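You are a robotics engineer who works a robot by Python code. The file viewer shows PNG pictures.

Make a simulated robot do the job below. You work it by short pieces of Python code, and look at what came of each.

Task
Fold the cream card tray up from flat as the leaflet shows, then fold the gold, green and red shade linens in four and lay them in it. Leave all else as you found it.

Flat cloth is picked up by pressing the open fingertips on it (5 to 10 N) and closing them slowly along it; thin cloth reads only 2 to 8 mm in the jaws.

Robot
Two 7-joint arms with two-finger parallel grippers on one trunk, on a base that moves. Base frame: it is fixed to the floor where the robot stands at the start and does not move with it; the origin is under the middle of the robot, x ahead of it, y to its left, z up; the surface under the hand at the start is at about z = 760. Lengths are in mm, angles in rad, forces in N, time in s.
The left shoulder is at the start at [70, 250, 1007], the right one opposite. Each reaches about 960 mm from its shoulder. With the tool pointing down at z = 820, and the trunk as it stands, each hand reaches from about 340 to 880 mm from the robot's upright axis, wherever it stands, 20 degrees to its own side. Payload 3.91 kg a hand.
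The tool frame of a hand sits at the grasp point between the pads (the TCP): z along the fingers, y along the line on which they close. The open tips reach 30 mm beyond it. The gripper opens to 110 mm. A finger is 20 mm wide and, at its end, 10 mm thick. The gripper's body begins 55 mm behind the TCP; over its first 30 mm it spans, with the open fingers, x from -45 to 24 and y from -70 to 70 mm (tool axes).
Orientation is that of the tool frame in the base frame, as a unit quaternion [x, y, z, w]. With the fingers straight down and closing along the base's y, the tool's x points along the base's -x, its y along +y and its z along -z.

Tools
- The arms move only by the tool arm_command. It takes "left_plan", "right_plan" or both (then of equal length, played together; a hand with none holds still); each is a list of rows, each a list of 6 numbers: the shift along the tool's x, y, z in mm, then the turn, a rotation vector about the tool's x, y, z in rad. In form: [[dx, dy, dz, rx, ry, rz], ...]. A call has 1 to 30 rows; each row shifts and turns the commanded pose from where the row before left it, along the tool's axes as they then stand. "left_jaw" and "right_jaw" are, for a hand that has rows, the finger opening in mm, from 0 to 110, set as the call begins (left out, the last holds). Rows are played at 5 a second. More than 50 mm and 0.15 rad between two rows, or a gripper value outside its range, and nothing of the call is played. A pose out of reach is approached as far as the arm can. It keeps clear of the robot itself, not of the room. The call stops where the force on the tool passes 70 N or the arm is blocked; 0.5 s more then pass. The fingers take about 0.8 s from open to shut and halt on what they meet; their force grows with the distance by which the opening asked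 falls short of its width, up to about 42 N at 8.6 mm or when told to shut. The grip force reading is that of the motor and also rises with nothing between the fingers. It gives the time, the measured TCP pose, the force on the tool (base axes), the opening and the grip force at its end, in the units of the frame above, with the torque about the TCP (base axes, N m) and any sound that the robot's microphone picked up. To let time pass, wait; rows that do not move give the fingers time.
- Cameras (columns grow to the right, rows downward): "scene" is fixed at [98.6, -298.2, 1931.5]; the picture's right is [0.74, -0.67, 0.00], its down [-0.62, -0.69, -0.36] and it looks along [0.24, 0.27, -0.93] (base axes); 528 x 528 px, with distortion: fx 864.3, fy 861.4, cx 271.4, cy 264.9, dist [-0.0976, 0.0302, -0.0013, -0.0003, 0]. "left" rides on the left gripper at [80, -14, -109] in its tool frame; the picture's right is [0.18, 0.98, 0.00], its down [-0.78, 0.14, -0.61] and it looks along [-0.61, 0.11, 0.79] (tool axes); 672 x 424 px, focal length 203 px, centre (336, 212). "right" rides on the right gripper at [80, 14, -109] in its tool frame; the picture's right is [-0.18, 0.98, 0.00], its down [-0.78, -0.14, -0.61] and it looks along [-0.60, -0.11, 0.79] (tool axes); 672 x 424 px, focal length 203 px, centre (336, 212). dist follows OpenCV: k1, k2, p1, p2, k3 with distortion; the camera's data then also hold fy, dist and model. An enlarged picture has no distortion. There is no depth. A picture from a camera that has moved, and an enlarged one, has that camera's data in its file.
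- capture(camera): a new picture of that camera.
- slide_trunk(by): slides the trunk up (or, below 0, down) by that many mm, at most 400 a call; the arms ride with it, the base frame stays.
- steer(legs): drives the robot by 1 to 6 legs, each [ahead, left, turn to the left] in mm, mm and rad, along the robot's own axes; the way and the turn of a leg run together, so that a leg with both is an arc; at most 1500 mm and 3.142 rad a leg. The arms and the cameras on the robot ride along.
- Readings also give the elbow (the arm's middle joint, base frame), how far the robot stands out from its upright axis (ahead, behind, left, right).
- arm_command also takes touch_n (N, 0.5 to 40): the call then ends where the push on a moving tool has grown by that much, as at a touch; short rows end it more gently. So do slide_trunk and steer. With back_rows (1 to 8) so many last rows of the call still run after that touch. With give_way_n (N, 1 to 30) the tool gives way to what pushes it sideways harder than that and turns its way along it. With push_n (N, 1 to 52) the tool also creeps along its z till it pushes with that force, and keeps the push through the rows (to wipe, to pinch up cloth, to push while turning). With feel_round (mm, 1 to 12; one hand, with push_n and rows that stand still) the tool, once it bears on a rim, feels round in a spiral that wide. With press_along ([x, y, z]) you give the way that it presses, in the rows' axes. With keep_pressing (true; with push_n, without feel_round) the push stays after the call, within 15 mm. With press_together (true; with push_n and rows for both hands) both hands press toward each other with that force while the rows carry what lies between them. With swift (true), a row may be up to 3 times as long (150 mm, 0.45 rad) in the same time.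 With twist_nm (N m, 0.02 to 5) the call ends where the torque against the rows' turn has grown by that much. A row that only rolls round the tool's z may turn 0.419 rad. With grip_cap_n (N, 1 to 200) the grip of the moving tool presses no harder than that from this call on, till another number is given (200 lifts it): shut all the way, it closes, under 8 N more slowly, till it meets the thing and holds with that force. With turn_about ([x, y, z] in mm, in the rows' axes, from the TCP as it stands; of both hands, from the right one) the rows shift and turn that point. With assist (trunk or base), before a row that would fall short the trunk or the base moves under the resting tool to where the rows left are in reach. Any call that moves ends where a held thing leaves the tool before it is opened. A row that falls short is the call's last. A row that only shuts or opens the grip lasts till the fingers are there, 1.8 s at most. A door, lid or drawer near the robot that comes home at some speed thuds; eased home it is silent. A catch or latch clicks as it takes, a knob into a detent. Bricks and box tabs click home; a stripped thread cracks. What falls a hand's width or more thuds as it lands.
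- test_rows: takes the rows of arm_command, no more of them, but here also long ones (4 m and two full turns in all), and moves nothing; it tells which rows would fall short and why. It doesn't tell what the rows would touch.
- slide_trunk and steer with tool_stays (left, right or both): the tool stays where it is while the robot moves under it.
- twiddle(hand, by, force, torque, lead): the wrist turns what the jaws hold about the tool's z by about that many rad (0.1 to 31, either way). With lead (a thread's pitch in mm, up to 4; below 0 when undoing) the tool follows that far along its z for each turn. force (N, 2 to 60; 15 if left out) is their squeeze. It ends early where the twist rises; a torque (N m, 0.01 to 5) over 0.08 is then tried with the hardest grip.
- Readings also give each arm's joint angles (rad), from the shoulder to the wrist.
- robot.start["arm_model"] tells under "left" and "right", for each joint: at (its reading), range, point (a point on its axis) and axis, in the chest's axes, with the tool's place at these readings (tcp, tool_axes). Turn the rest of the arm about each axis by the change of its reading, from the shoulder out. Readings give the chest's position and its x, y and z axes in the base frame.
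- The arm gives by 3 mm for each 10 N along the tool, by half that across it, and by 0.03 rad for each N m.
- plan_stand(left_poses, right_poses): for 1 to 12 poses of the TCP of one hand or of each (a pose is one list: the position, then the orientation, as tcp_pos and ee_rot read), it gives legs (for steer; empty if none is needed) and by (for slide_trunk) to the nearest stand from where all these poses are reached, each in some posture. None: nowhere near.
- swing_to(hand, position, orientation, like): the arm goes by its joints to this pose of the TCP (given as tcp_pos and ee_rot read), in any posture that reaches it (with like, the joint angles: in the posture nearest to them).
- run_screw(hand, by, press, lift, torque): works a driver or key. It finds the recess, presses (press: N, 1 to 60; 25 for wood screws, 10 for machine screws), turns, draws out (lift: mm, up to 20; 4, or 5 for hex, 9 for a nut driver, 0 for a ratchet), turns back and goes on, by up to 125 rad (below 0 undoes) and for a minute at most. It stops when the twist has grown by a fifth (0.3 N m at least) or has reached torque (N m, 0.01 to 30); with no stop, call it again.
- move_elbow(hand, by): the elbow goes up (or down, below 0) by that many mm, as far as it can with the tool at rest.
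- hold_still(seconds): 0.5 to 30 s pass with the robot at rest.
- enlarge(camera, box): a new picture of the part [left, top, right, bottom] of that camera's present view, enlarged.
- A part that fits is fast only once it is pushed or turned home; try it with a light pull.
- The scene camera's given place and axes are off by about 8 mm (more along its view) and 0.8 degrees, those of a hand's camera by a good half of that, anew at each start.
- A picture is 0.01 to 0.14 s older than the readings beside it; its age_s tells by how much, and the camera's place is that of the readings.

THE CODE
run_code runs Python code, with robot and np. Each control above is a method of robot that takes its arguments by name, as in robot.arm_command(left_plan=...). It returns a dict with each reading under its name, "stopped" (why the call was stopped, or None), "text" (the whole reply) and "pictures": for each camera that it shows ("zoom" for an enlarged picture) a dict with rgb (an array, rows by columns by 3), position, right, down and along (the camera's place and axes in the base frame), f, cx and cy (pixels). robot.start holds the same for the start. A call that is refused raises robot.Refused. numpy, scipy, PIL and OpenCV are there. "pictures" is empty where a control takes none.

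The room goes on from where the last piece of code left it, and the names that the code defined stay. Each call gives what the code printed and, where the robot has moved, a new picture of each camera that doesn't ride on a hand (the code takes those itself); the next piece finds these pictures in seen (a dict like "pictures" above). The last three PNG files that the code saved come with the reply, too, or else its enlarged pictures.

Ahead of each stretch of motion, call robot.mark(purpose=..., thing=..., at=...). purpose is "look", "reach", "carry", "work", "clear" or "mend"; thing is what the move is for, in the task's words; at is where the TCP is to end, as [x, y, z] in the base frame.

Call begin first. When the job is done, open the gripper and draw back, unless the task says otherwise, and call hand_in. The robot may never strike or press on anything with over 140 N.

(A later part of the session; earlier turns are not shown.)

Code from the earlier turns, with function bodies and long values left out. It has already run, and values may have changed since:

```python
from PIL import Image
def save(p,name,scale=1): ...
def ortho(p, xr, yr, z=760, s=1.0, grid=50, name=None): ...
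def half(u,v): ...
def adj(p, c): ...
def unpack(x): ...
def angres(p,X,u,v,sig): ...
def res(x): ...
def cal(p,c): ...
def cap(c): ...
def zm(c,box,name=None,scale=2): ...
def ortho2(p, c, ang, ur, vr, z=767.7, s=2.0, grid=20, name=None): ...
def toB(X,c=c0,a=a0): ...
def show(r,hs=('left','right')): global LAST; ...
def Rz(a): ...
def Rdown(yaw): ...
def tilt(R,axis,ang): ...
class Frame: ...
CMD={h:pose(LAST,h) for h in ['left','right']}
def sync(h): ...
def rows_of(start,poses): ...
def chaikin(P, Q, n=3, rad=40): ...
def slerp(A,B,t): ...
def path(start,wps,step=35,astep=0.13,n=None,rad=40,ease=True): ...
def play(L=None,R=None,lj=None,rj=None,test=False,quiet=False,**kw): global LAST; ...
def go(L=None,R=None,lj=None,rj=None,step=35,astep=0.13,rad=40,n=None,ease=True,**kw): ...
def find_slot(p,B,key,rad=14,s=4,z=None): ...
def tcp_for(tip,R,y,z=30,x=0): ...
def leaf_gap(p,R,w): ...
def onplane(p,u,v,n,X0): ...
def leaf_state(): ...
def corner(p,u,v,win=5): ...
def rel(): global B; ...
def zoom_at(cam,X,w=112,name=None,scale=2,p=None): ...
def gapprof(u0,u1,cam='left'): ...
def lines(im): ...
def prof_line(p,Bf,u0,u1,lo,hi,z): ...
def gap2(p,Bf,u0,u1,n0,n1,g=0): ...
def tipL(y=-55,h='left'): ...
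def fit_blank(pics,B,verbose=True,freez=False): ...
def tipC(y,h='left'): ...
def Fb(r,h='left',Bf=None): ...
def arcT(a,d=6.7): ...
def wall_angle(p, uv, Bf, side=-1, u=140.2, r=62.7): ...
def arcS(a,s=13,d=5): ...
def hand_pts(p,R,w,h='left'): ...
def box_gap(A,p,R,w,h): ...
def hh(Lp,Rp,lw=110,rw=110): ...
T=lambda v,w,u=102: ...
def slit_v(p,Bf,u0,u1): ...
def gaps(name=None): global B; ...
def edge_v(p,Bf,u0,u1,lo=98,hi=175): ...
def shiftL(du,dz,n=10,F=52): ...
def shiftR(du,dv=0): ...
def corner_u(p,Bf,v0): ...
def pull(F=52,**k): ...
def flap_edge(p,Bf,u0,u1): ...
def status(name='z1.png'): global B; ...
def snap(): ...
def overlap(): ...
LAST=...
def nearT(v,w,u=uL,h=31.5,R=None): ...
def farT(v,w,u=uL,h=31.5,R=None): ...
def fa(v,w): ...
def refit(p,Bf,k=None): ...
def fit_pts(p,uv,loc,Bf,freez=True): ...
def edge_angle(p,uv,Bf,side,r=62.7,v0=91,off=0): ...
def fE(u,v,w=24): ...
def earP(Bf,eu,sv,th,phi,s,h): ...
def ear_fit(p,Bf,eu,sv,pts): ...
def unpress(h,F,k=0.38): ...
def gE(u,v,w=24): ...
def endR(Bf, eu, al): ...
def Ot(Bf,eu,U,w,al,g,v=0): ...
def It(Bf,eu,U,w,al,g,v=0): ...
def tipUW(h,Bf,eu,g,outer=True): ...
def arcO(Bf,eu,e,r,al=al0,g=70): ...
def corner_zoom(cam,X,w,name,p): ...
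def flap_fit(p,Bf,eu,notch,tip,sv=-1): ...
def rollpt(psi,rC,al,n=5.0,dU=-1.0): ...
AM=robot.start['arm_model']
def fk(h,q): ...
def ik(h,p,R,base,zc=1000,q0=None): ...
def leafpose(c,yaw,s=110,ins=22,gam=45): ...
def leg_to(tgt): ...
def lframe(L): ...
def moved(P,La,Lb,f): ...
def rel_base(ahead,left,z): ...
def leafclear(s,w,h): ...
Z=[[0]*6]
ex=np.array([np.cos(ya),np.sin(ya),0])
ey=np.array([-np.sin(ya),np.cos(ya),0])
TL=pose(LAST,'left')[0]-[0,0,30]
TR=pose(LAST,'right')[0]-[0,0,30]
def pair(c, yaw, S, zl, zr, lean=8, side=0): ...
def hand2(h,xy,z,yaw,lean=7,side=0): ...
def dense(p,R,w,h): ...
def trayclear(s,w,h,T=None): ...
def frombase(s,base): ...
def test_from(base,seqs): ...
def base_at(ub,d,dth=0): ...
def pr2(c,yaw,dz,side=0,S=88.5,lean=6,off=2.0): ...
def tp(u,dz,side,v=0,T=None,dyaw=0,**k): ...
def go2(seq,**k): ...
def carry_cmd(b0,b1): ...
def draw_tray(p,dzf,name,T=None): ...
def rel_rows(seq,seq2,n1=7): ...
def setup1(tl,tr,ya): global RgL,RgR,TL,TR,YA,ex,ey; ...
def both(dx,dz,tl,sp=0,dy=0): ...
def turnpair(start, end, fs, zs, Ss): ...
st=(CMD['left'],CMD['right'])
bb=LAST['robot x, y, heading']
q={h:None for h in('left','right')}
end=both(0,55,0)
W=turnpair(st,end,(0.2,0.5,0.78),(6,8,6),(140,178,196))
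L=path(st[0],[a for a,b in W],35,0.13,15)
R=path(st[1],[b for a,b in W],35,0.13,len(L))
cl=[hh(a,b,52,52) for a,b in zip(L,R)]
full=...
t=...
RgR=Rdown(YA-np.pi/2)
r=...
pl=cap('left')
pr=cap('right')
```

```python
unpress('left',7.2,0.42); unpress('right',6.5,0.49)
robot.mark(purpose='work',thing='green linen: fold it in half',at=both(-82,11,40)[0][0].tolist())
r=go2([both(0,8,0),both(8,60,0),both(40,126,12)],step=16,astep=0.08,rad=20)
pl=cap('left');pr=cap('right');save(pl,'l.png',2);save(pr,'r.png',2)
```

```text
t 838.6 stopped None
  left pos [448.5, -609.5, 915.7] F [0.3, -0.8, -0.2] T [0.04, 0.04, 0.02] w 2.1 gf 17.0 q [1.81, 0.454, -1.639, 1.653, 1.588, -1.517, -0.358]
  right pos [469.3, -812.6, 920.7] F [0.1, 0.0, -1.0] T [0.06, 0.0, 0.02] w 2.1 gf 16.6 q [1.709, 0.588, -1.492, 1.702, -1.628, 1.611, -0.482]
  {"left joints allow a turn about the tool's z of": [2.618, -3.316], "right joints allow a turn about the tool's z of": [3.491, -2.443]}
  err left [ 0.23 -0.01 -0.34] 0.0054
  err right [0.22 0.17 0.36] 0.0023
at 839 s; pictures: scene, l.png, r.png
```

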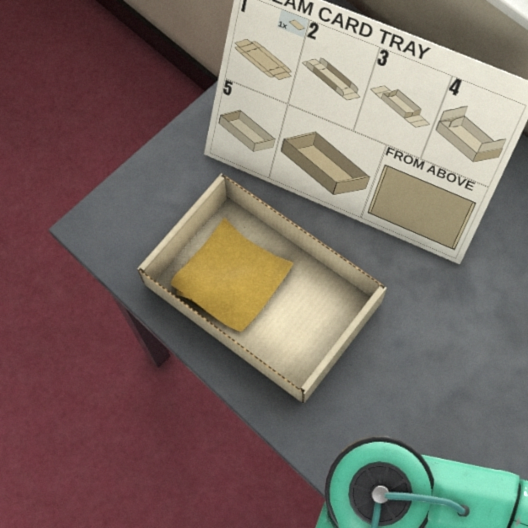

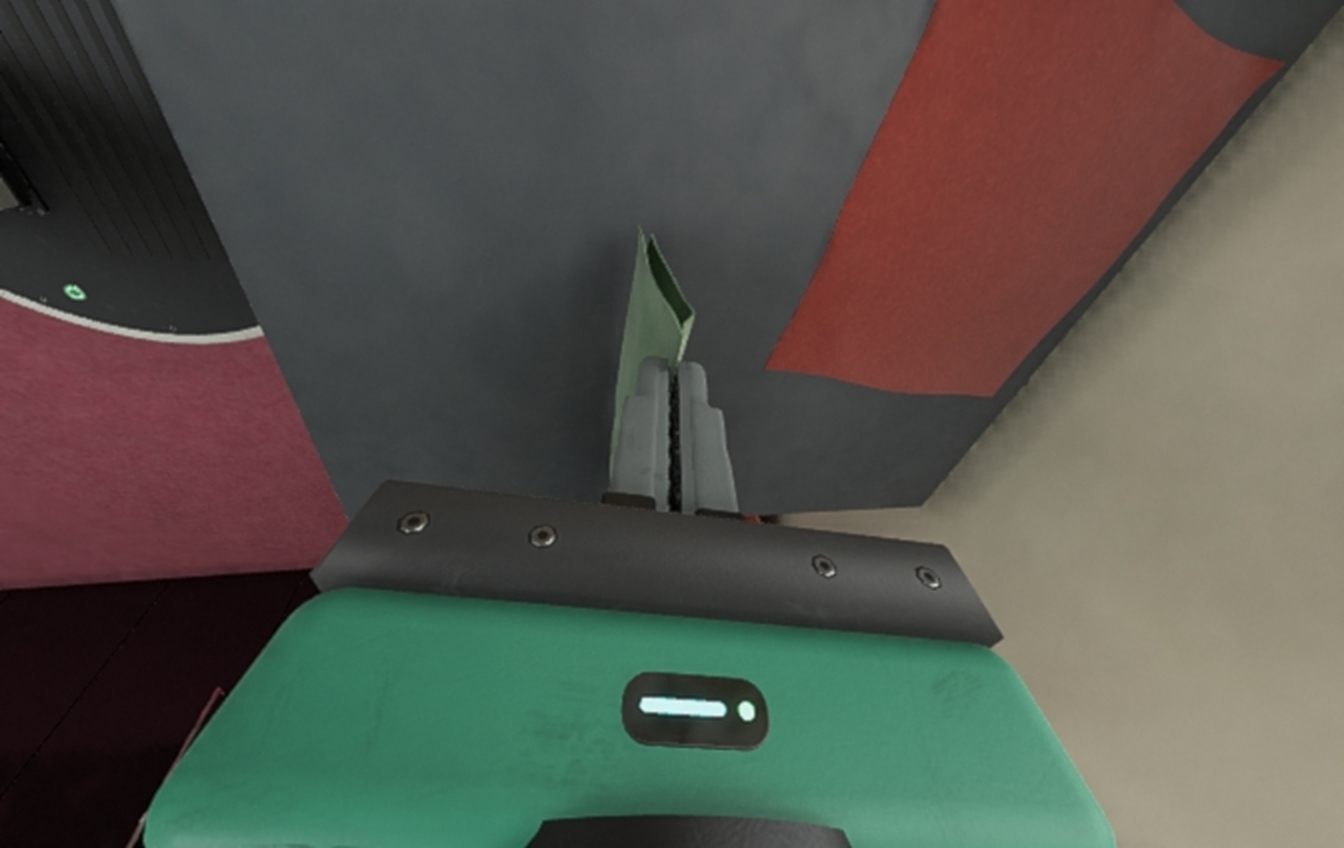

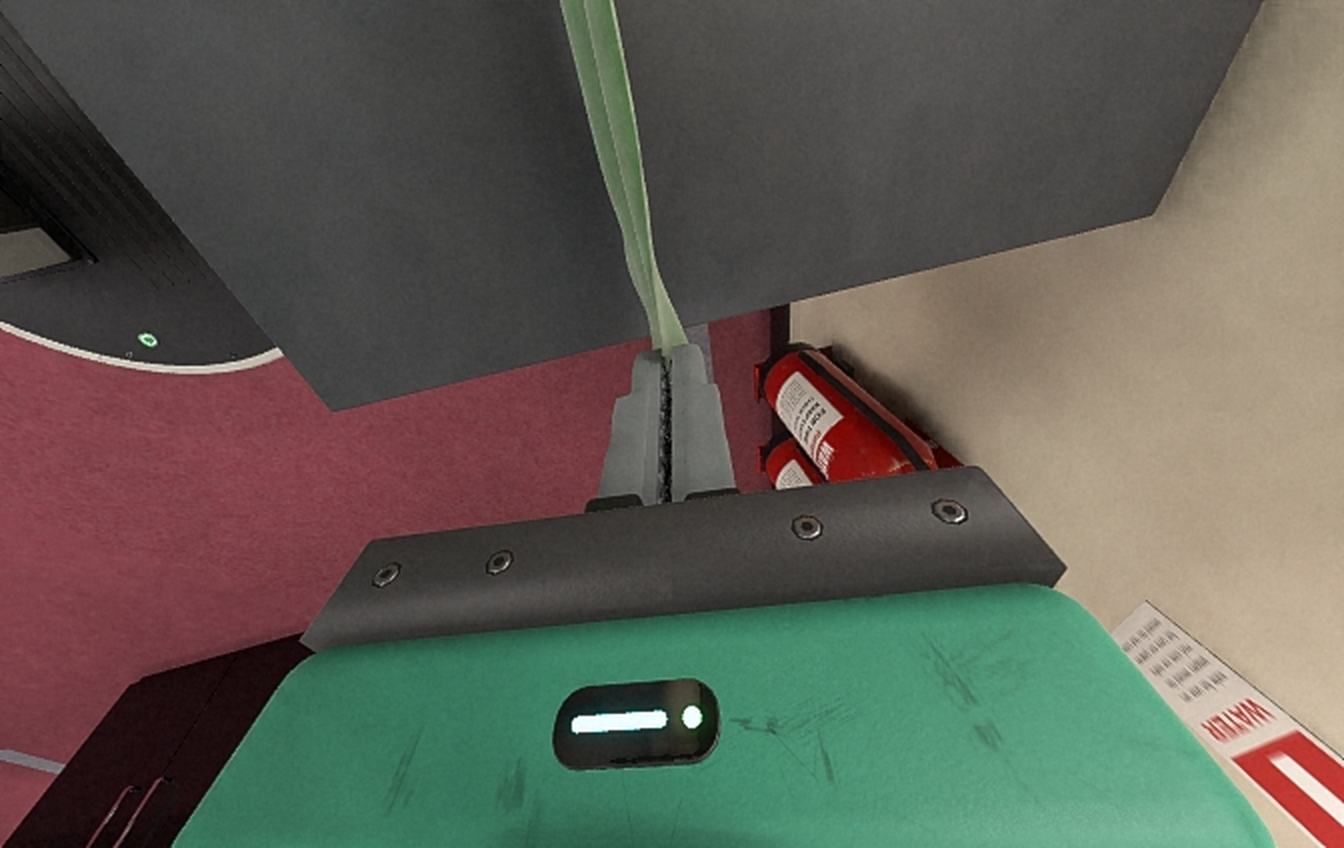

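```python
r=go2([both(34,110,16),both(-18,62,30),both(-66,20,39),both(-82,11,40)],step=16,astep=0.08,rad=20)
pl=cap('left');pr=cap('right');save(pl,'l.png',2);save(pr,'r.png',2)
```

```text
t 842.6 stopped None
  left pos [313.7, -623.4, 794.0] F [0.3, 0.0, -0.1] T [0.0, 0.04, 0.03] w 2.1 gf 17.0 q [1.679, 0.482, -1.888, 2.297, 0.789, -1.529, 0.368]
  right pos [334.6, -827.1, 798.9] F [-0.4, -0.5, -1.7] T [0.06, -0.17, 0.06] w 2.0 gf 16.3 q [1.503, 0.745, -1.71, 2.379, -2.438, 1.538, 0.101]
  {"left joints allow a turn about the tool's z of": [4.014, -3.316], "right joints allow a turn about the tool's z of": [3.665, -3.665]}
  err left [-0.26  0.21 -0.68] 0.0055
  err right [-0.17 -0.21 -0.08] 0.0038
at 843 s; pictures: scene, l.png, r.png
```

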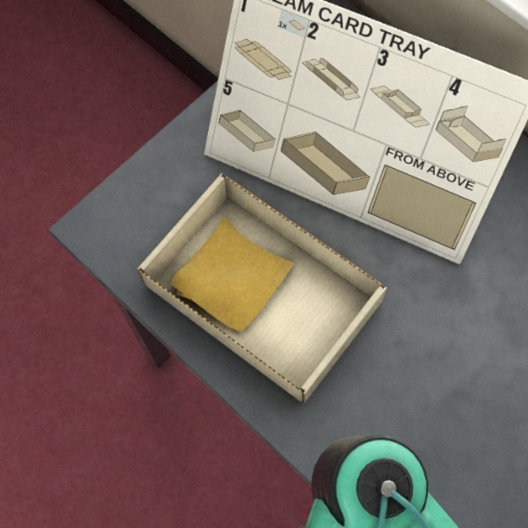

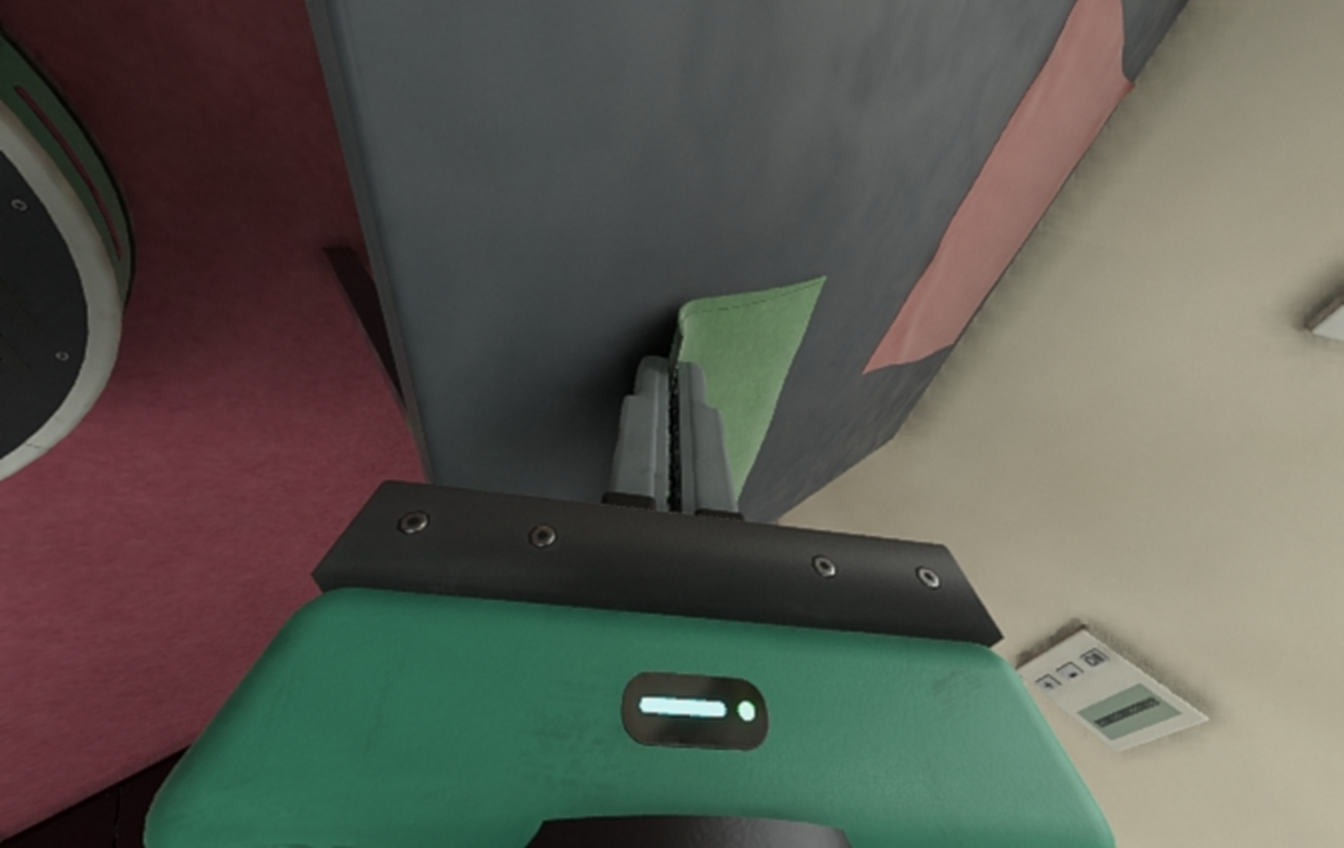

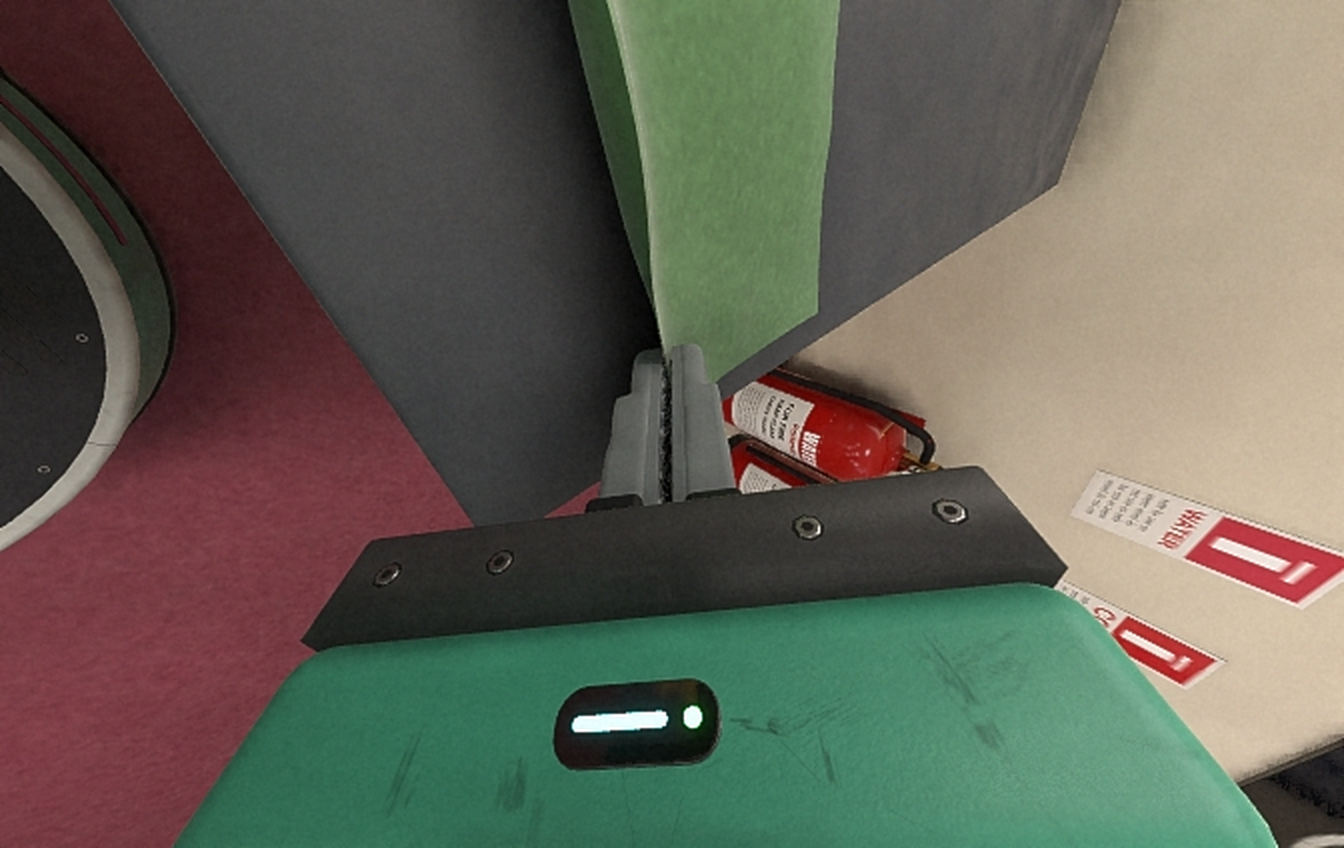

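```python
def release1():
    s0=both(-85,11.5,40); s1=both(-112,13,40); s2=both(-118,30,36)
    L=[s0[0]]*2+path(s0[0],[s1[0]],12,0.08,4,0,False)+path(s1[0],[s2[0]],12,0.08,2,0,False)
    R=[s0[1]]*2+path(s0[1],[s1[1]],12,0.08,4,0,False)+path(s1[1],[s2[1]],12,0.08,2,0,False)
    return L,R,s2
L,R,s2=release1()
c2=((TL+TR)/2-32*ex)[:2]; end=pr2(c2,YA,66,S=90,lean=7)
W=turnpair(s2,end,(0.22,0.5,0.8),(28,32,16),(200,182,144))
L2=path(s2[0],[a for a,b in W],35,0.13,16);R2=path(s2[1],[b for a,b in W],35,0.13,len(L2))
cl=[hh(a,b,52,52) for a,b in zip(L2,R2)]; print(c2,len(L2),len(R2),cl,[int(hand_pts(*a,52,'left')[:,2].min()) for a in L2])
t=play(L+L2,R+R2,test=True)
if min(cl)>=15 and 'every row' in t['text']:
    robot.mark(purpose='clear',thing='green linen: let go of the first fold',at=L[-1][0].tolist())
    r=play(L,R,lj=18,rj=18,quiet=True)
    pl1=cap('left');pr1=cap('right')
    robot.mark(purpose='reach',thing='green linen: its cross middle line',at=end[0][0].tolist())
    r=play(L2,R2,lj=52,rj=52)
    pl=cap('left');pr=cap('right');save(pl,'l.png',2);save(pr,'r.png',2)
    A=ortho(pl,(280,500),(-880,-560),z=763,s=2.5);B_=ortho(pr,(280,500),(-880,-560),z=767.5,s=2.5)
    Image.fromarray(np.vstack([A,B_])).save('o.png')
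```

```text
[ 393.27 -718.01] 16 16 [45, 39, 42, 47, 47, 40, 39, 41, 34, 30, 28, 29, 27, 24, 22, 21] [777, 788, 799, 807, 814, 819, 823, 826, 828, 829, 830, 830, 830, 829, 827, 827]
every row is in reach
t 848.9 stopped None
  left pos [345.3, -724.6, 856.7] F [0.3, -0.1, -0.2] T [0.01, 0.03, 0.02] w 52.1 gf 0.2 q [1.56, 0.257, -1.454, 1.813, 1.466, -1.688, 1.562]
  right pos [441.0, -711.3, 862.9] F [0.0, -0.6, -0.6] T [0.06, 0.01, -0.01] w 51.9 gf 0.0 q [1.55, 0.307, -1.415, 1.449, -1.499, 1.77, 1.138]
  {"left joints allow a turn about the tool's z of": [2.967, -1.396], "right joints allow a turn about the tool's z of": [1.92, -2.793]}
  err left [ 0.21  0.48 -1.38] 0.007
  err right [-0.45 -0.37  0.42] 0.005
at 849 s; pictures: scene, l.png, r.png, o.png
```

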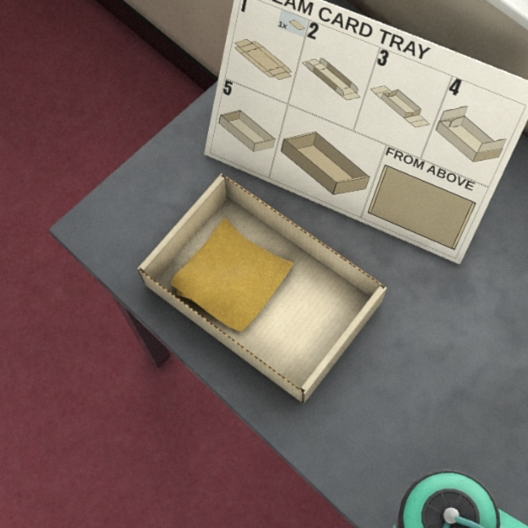

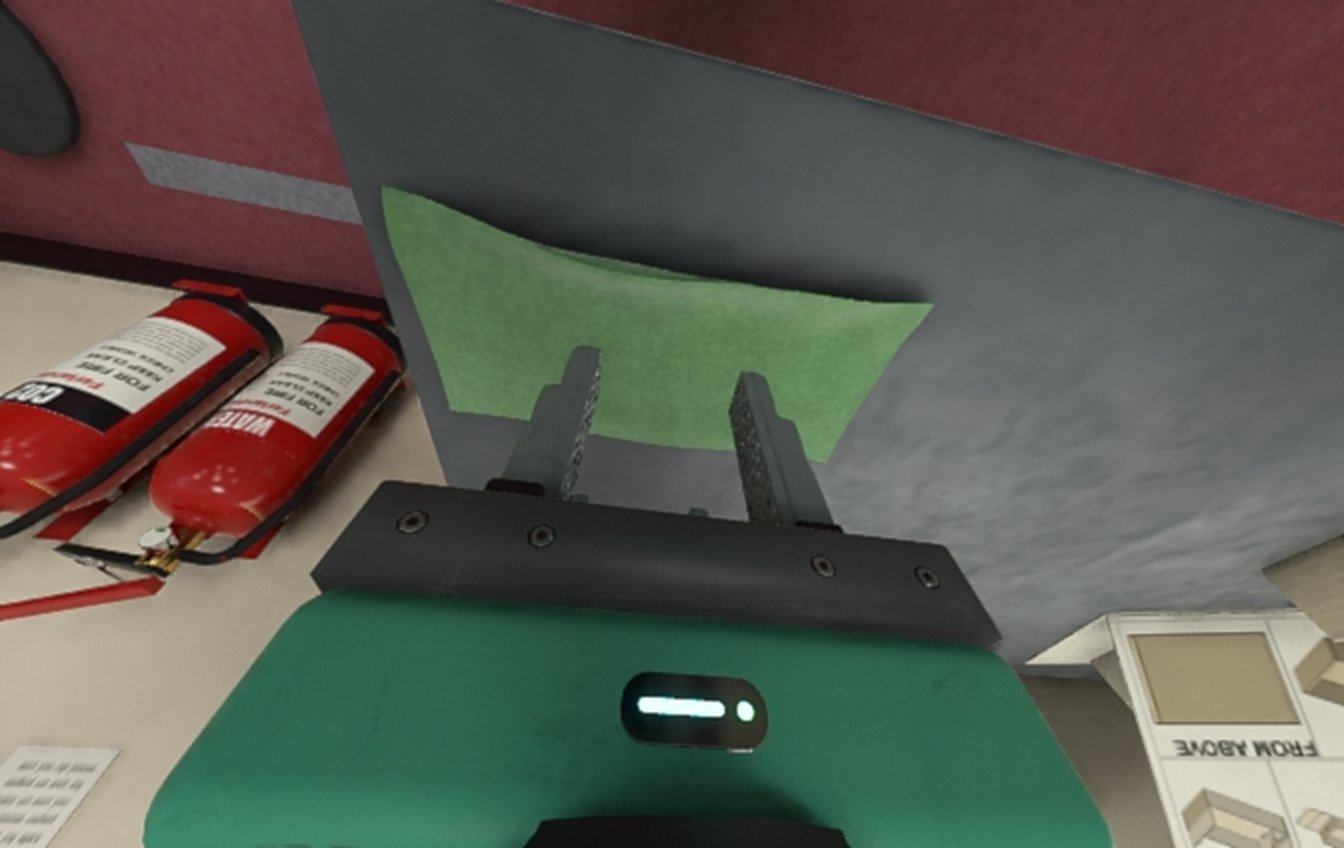

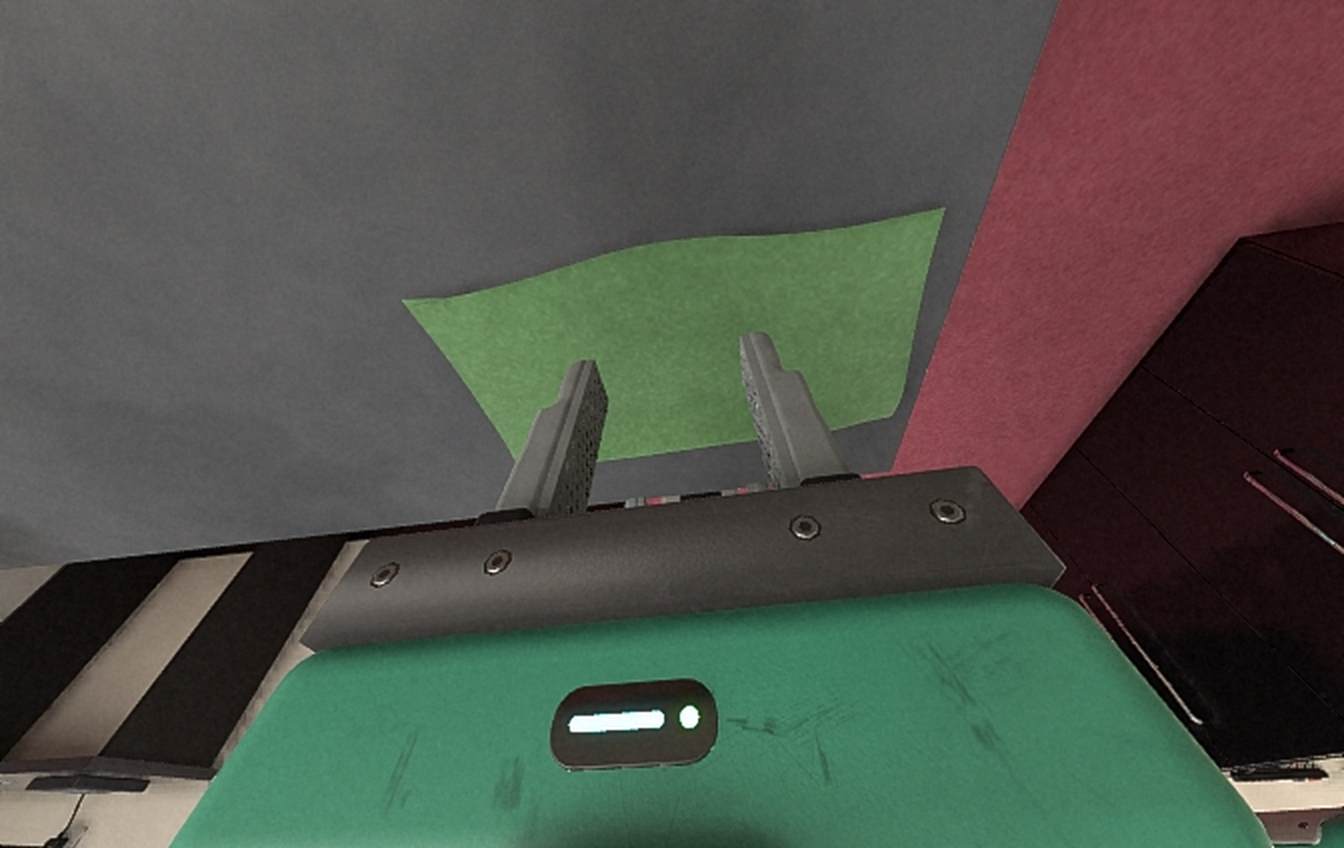

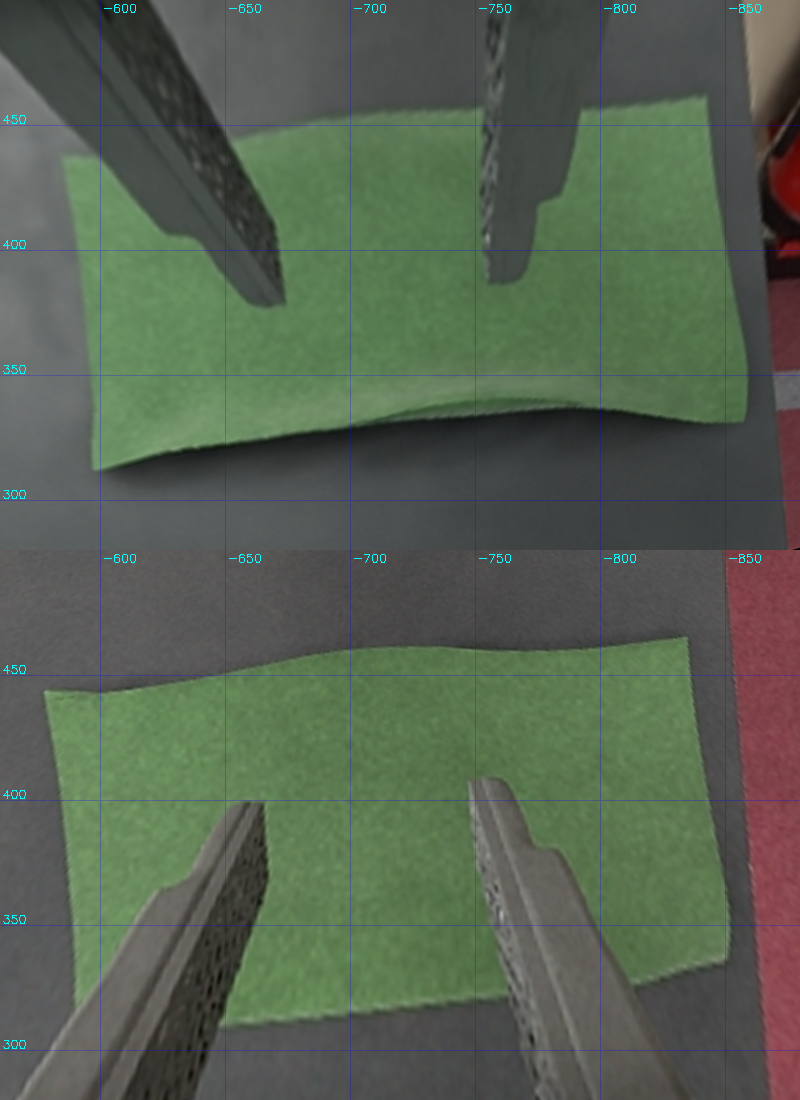

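```python
y2=0.11; tl_=np.array([352.0,-726.0]); tr_=np.array([441.0,-708.8])
def pairpar(tl_,tr_,y2):
    d=tr_-tl_; return (tl_+tr_)/2, float(d@[np.cos(y2),np.sin(y2)]), float(d@[-np.sin(y2),np.cos(y2)])/2
c2,S2,off2=pairpar(tl_,tr_,y2); print(c2,S2,off2)
s=pr2(c2,y2,6,S=S2,lean=7,off=off2); print(s[0][0],s[1][0],hh(*s,52,52))
robot.mark(purpose='reach',thing='green linen: press the fingertips on its cross middle line',at=(s[0][0]-[0,0,6]).tolist())
r=go2([pr2(c2,y2,36,S=S2,lean=7,off=off2),s],step=20,quiet=True)
r=robot.arm_command(left_plan=Z*4,right_plan=Z*4,push_n=7.5); show(r)
pl=cap('left');pr=cap('right');save(pl,'l.png',2);save(pr,'r.png',2)
A=ortho(pl,(280,500),(-880,-560),z=763,s=2.5);B_=ortho(pr,(280,500),(-880,-560),z=767.5,s=2.5)
Image.fromarray(np.vstack([A,B_])).save('o.png')
```

```text
[ 396.5 -717.4] 90.35027949254543 3.662888055173336
[ 348.37 -726.4   798.08] [ 444.63 -708.4   802.48] 21
t 851.3 stopped None
  left pos [349.3, -725.3, 791.8] F [1.2, -1.1, 7.6] T [0.15, 0.05, 0.04] w 51.9 gf 0.1 q [1.477, 0.26, -1.534, 1.806, 1.354, -1.6, 1.566]
  right pos [443.0, -709.0, 795.9] F [1.9, -0.4, 9.9] T [-0.16, -0.11, 0.02] w 52.1 gf 0.0 q [1.463, 0.307, -1.468, 1.445, -1.58, 1.677, 1.108]
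  {'left_mean force': [0.66, -0.62, 2.36], 'right_mean force': [0.77, -0.22, 2.0], "left joints allow a turn about the tool's z of": [2.793, -1.571], "right joints allow a turn about the tool's z of": [1.92, -2.967]}
at 851 s; pictures: scene, l.png, r.png, o.png
```

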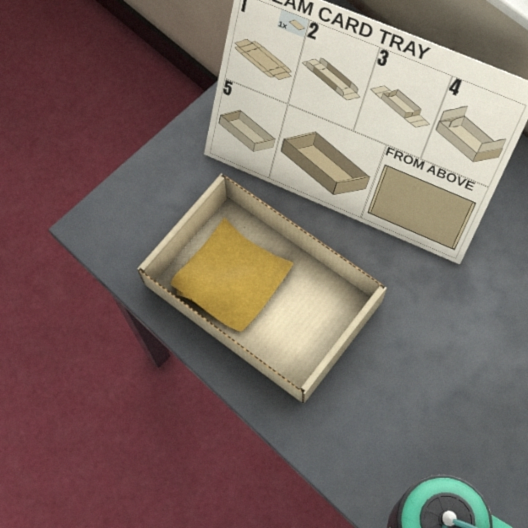

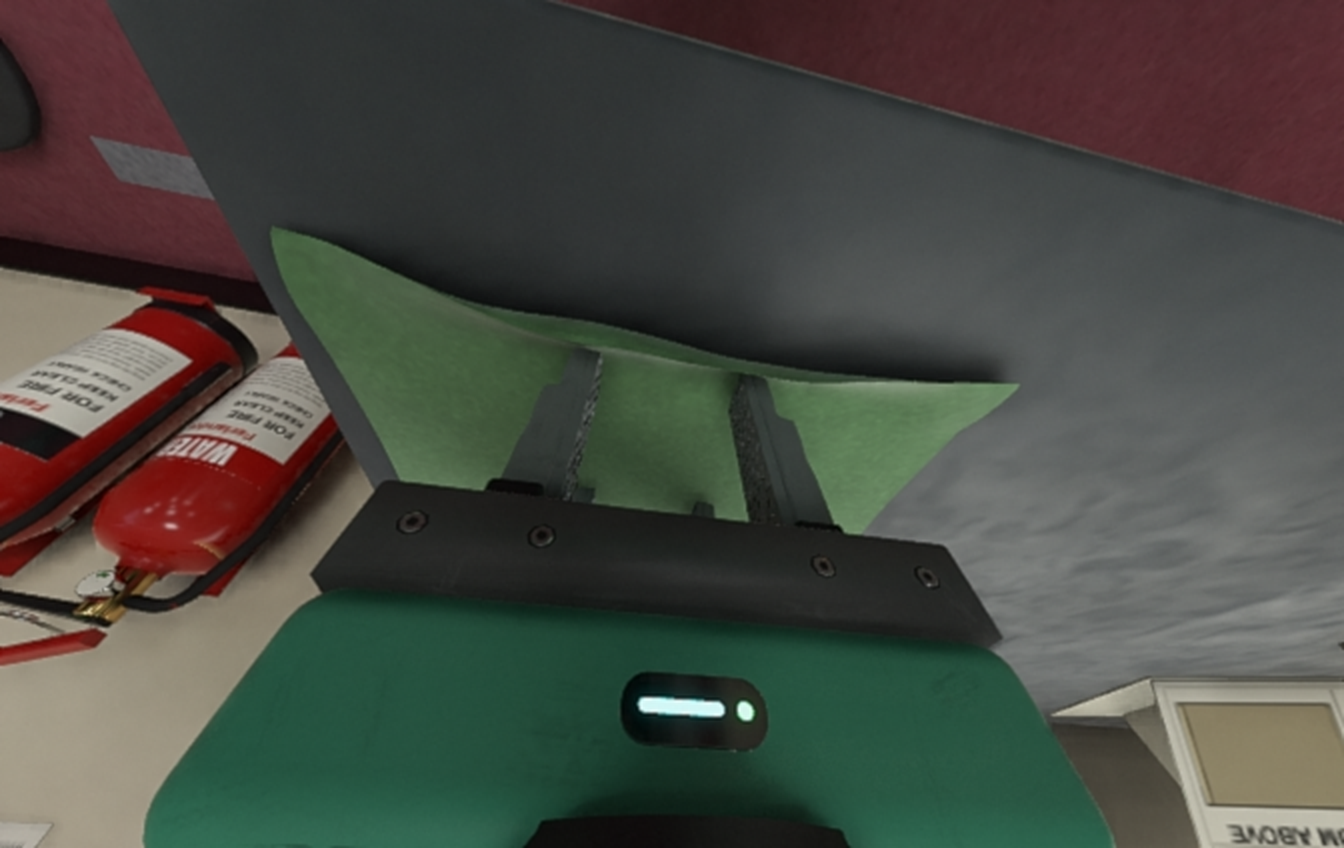

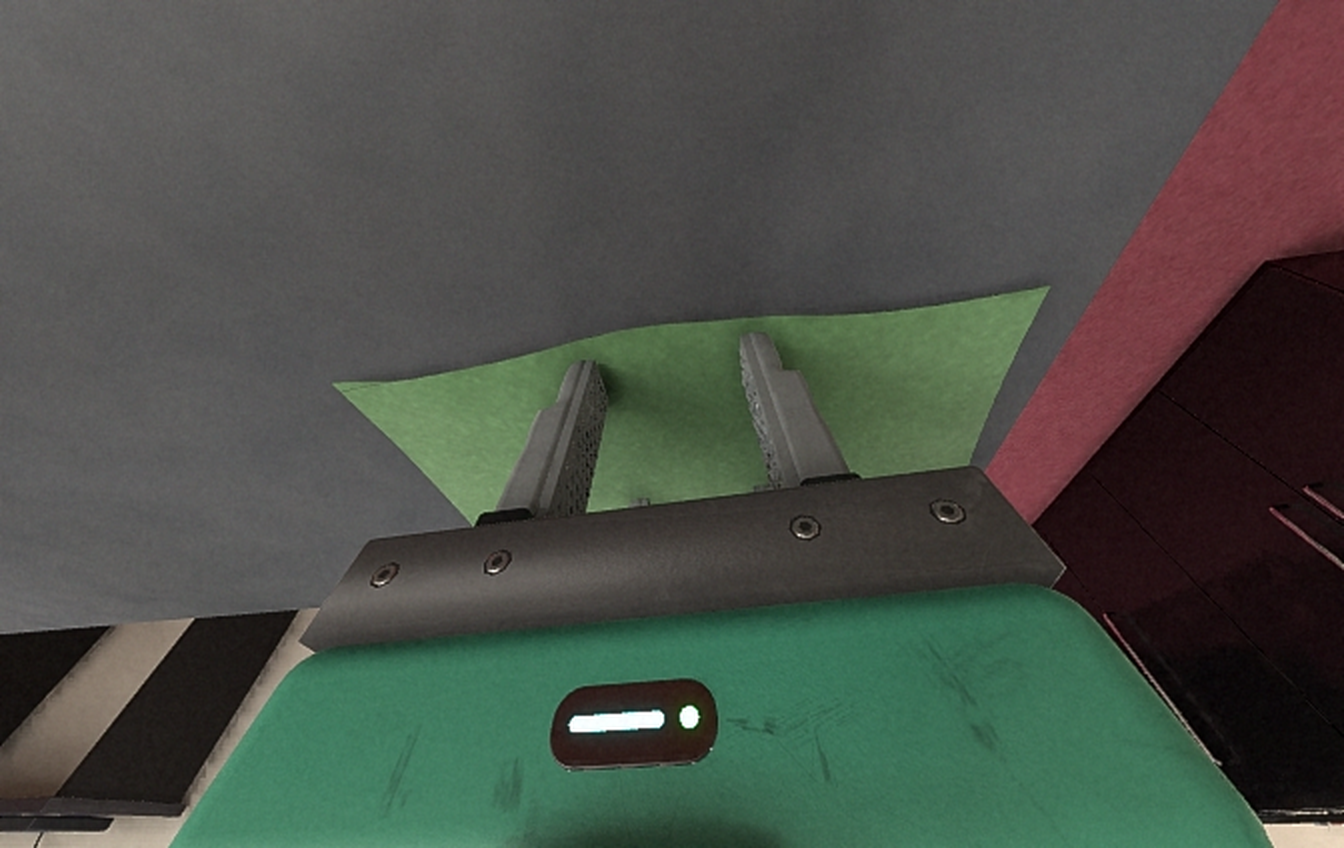

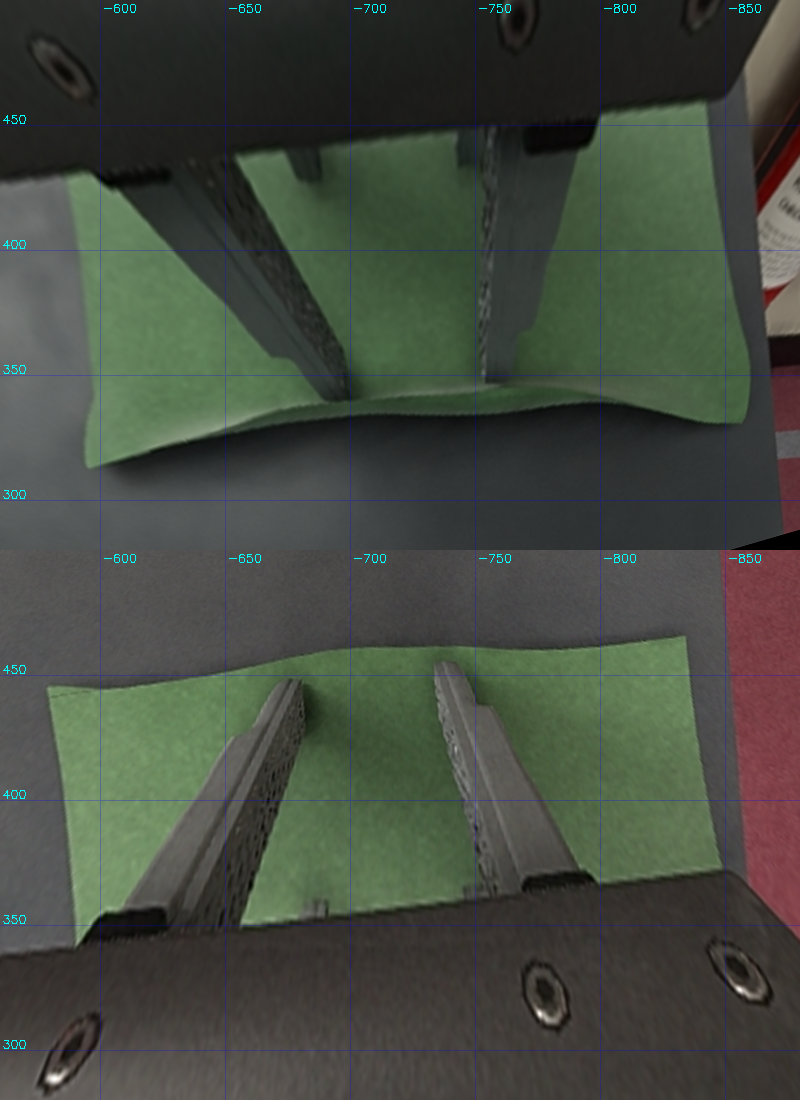

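```python
robot.mark(purpose='work',thing='green linen: pinch the cross middle line for the second fold',at=LAST['left_tcp_pos'])
r=robot.arm_command(left_plan=Z*8,right_plan=Z*8,push_n=7,left_jaw=0,right_jaw=0,grip_cap_n=7.5)
show(r)
pl=cap('left');pr=cap('right')
save(pl,'l.png',2);save(pr,'r.png',2)
```

```text
t 856.5 stopped None
  left pos [349.9, -725.7, 791.5] F [1.8, 0.0, 9.2] T [0.06, 0.06, 0.01] w 2.1 gf 9.2 q [1.473, 0.258, -1.529, 1.799, 1.361, -1.604, 1.559]
  right pos [442.6, -708.7, 795.8] F [-0.5, 0.2, 6.6] T [0.02, -0.01, 0.0] w 4.8 gf 9.2 q [1.463, 0.307, -1.468, 1.447, -1.58, 1.677, 1.108]
  {'left_mean force': [0.76, -1.36, 6.88], 'right_mean force': [-0.57, -0.47, 7.0], "left joints allow a turn about the tool's z of": [2.793, -1.571], "right joints allow a turn about the tool's z of": [1.92, -2.967]}
at 857 s; pictures: scene, l.png, r.png
```

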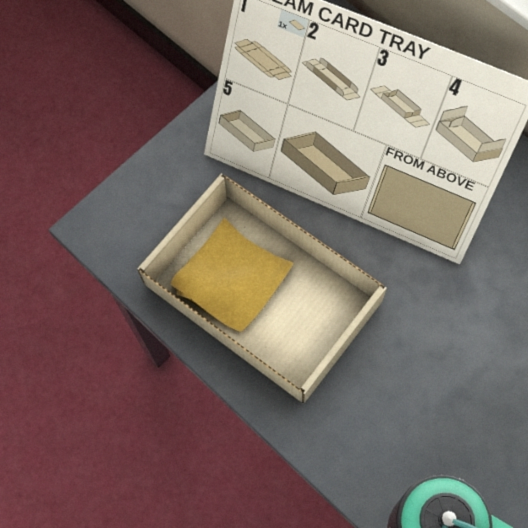

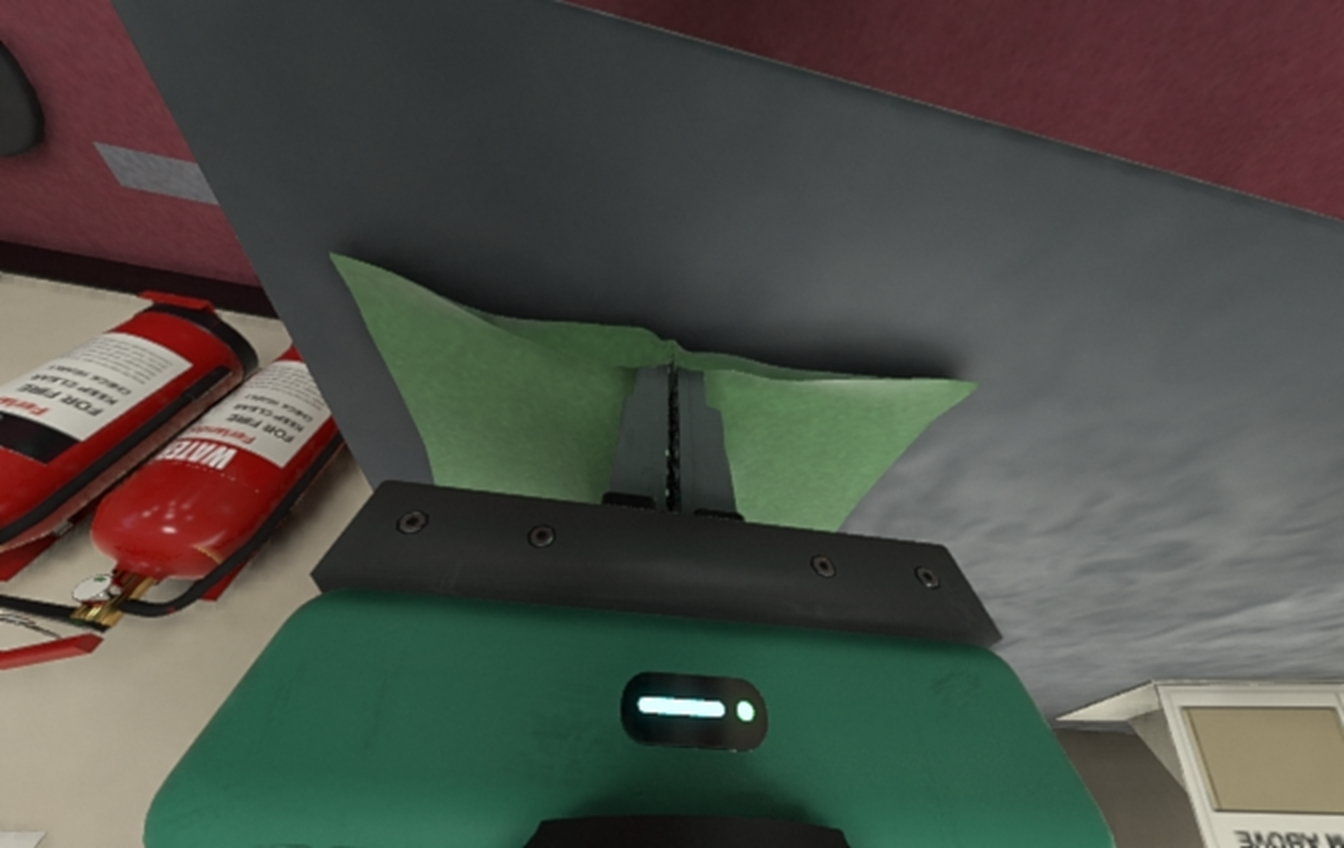

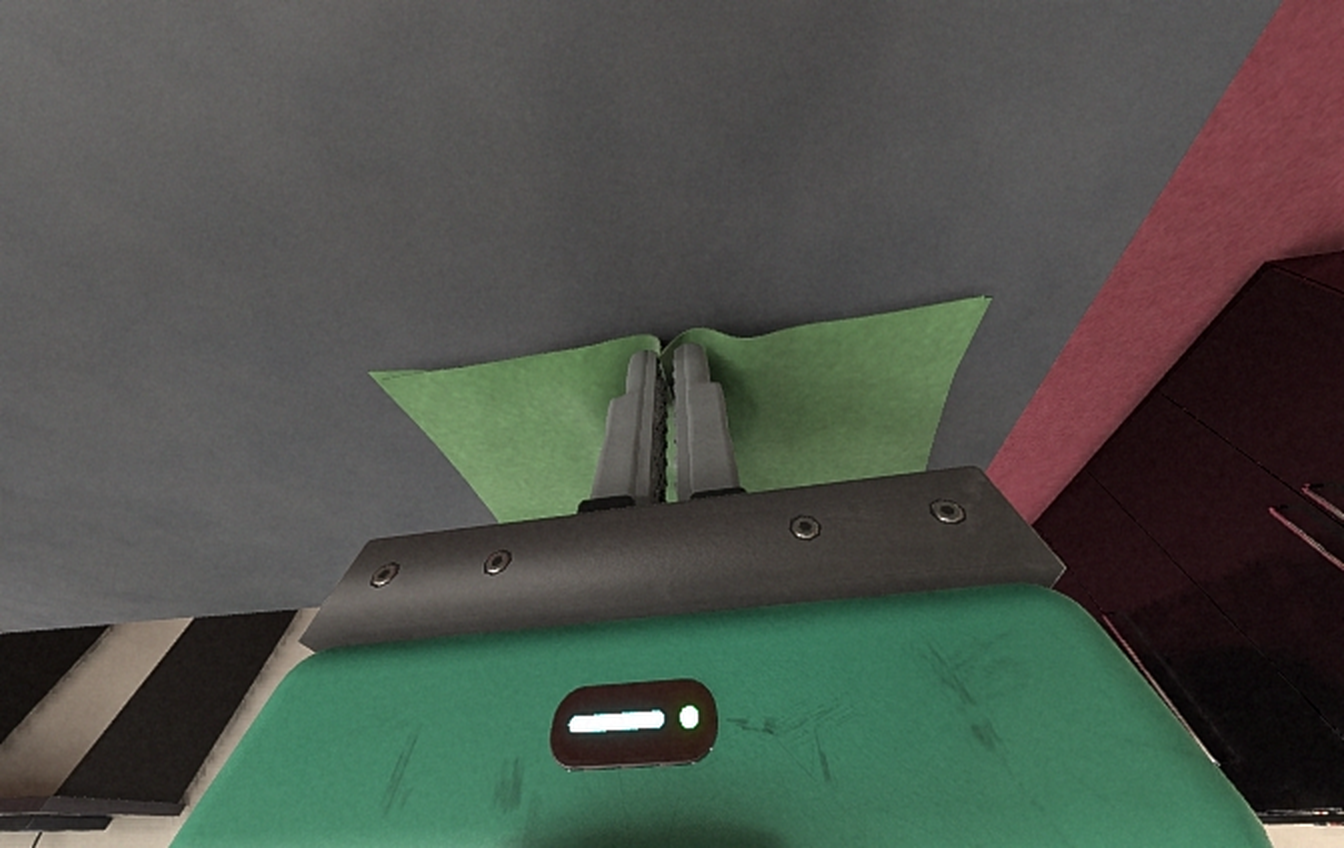

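```python
a=zm('left',[270,130,410,220],'z.png',2)
unpress('left',8.0,0.42); unpress('right',7.0,0.49)
S2=89.0; off2=3.4
K=dict(S=S2,off=off2)
seq=[pr2(c2,y2,8,lean=7,**K),pr2(c2,y2,120,lean=6.5,**K),pr2(c2+[-4,18],y2-0.015,205,**K)]
print(seq[0][0][0],seq[0][1][0],CMD['left'][0],CMD['right'][0],[hh(a,b,8,8) for a,b in seq])
t=go2(seq,test=True)
if 'every row' in t['text']:
    robot.mark(purpose='work',thing='green linen: lift it by its middle so it folds in four',at=seq[-1][0][0].tolist())
    r=go2(seq,step=22,lj=0,rj=0,grip_cap_n=22)
    pl=cap('left');pr=cap('right')
    a=zm('left',[250,90,420,200],'l.png',2);b=zm('right',[250,90,420,240],'r.png',2)
```

```text
[ 349.01 -726.07  800.08] [ 443.99 -708.73  804.48] [ 349.9  -725.7   788.14] [ 442.6  -708.7   792.37] [20, 18, 17]
every row is in reach
t 859.1 stopped None
  left pos [346.5, -706.2, 997.0] F [4.5, 0.0, -0.2] T [0.05, -0.08, 0.02] w 2.0 gf 21.9 q [1.84, 0.288, -1.408, 1.733, 1.756, -1.744, 1.484]
  right pos [439.9, -690.9, 1001.9] F [-4.3, -0.7, -0.8] T [0.04, 0.12, -0.02] w 4.1 gf 20.0 q [1.857, 0.236, -1.51, 1.311, -1.234, 1.813, 1.114]
  {"left joints allow a turn about the tool's z of": [2.793, -1.571], "right joints allow a turn about the tool's z of": [1.92, -2.793]}
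  err left [ 1.1   1.1  -0.14] 0.0067
  err right [0.3  0.6  0.36] 0.0104
at 860 s; pictures: scene, z.png, l.png, r.png
```

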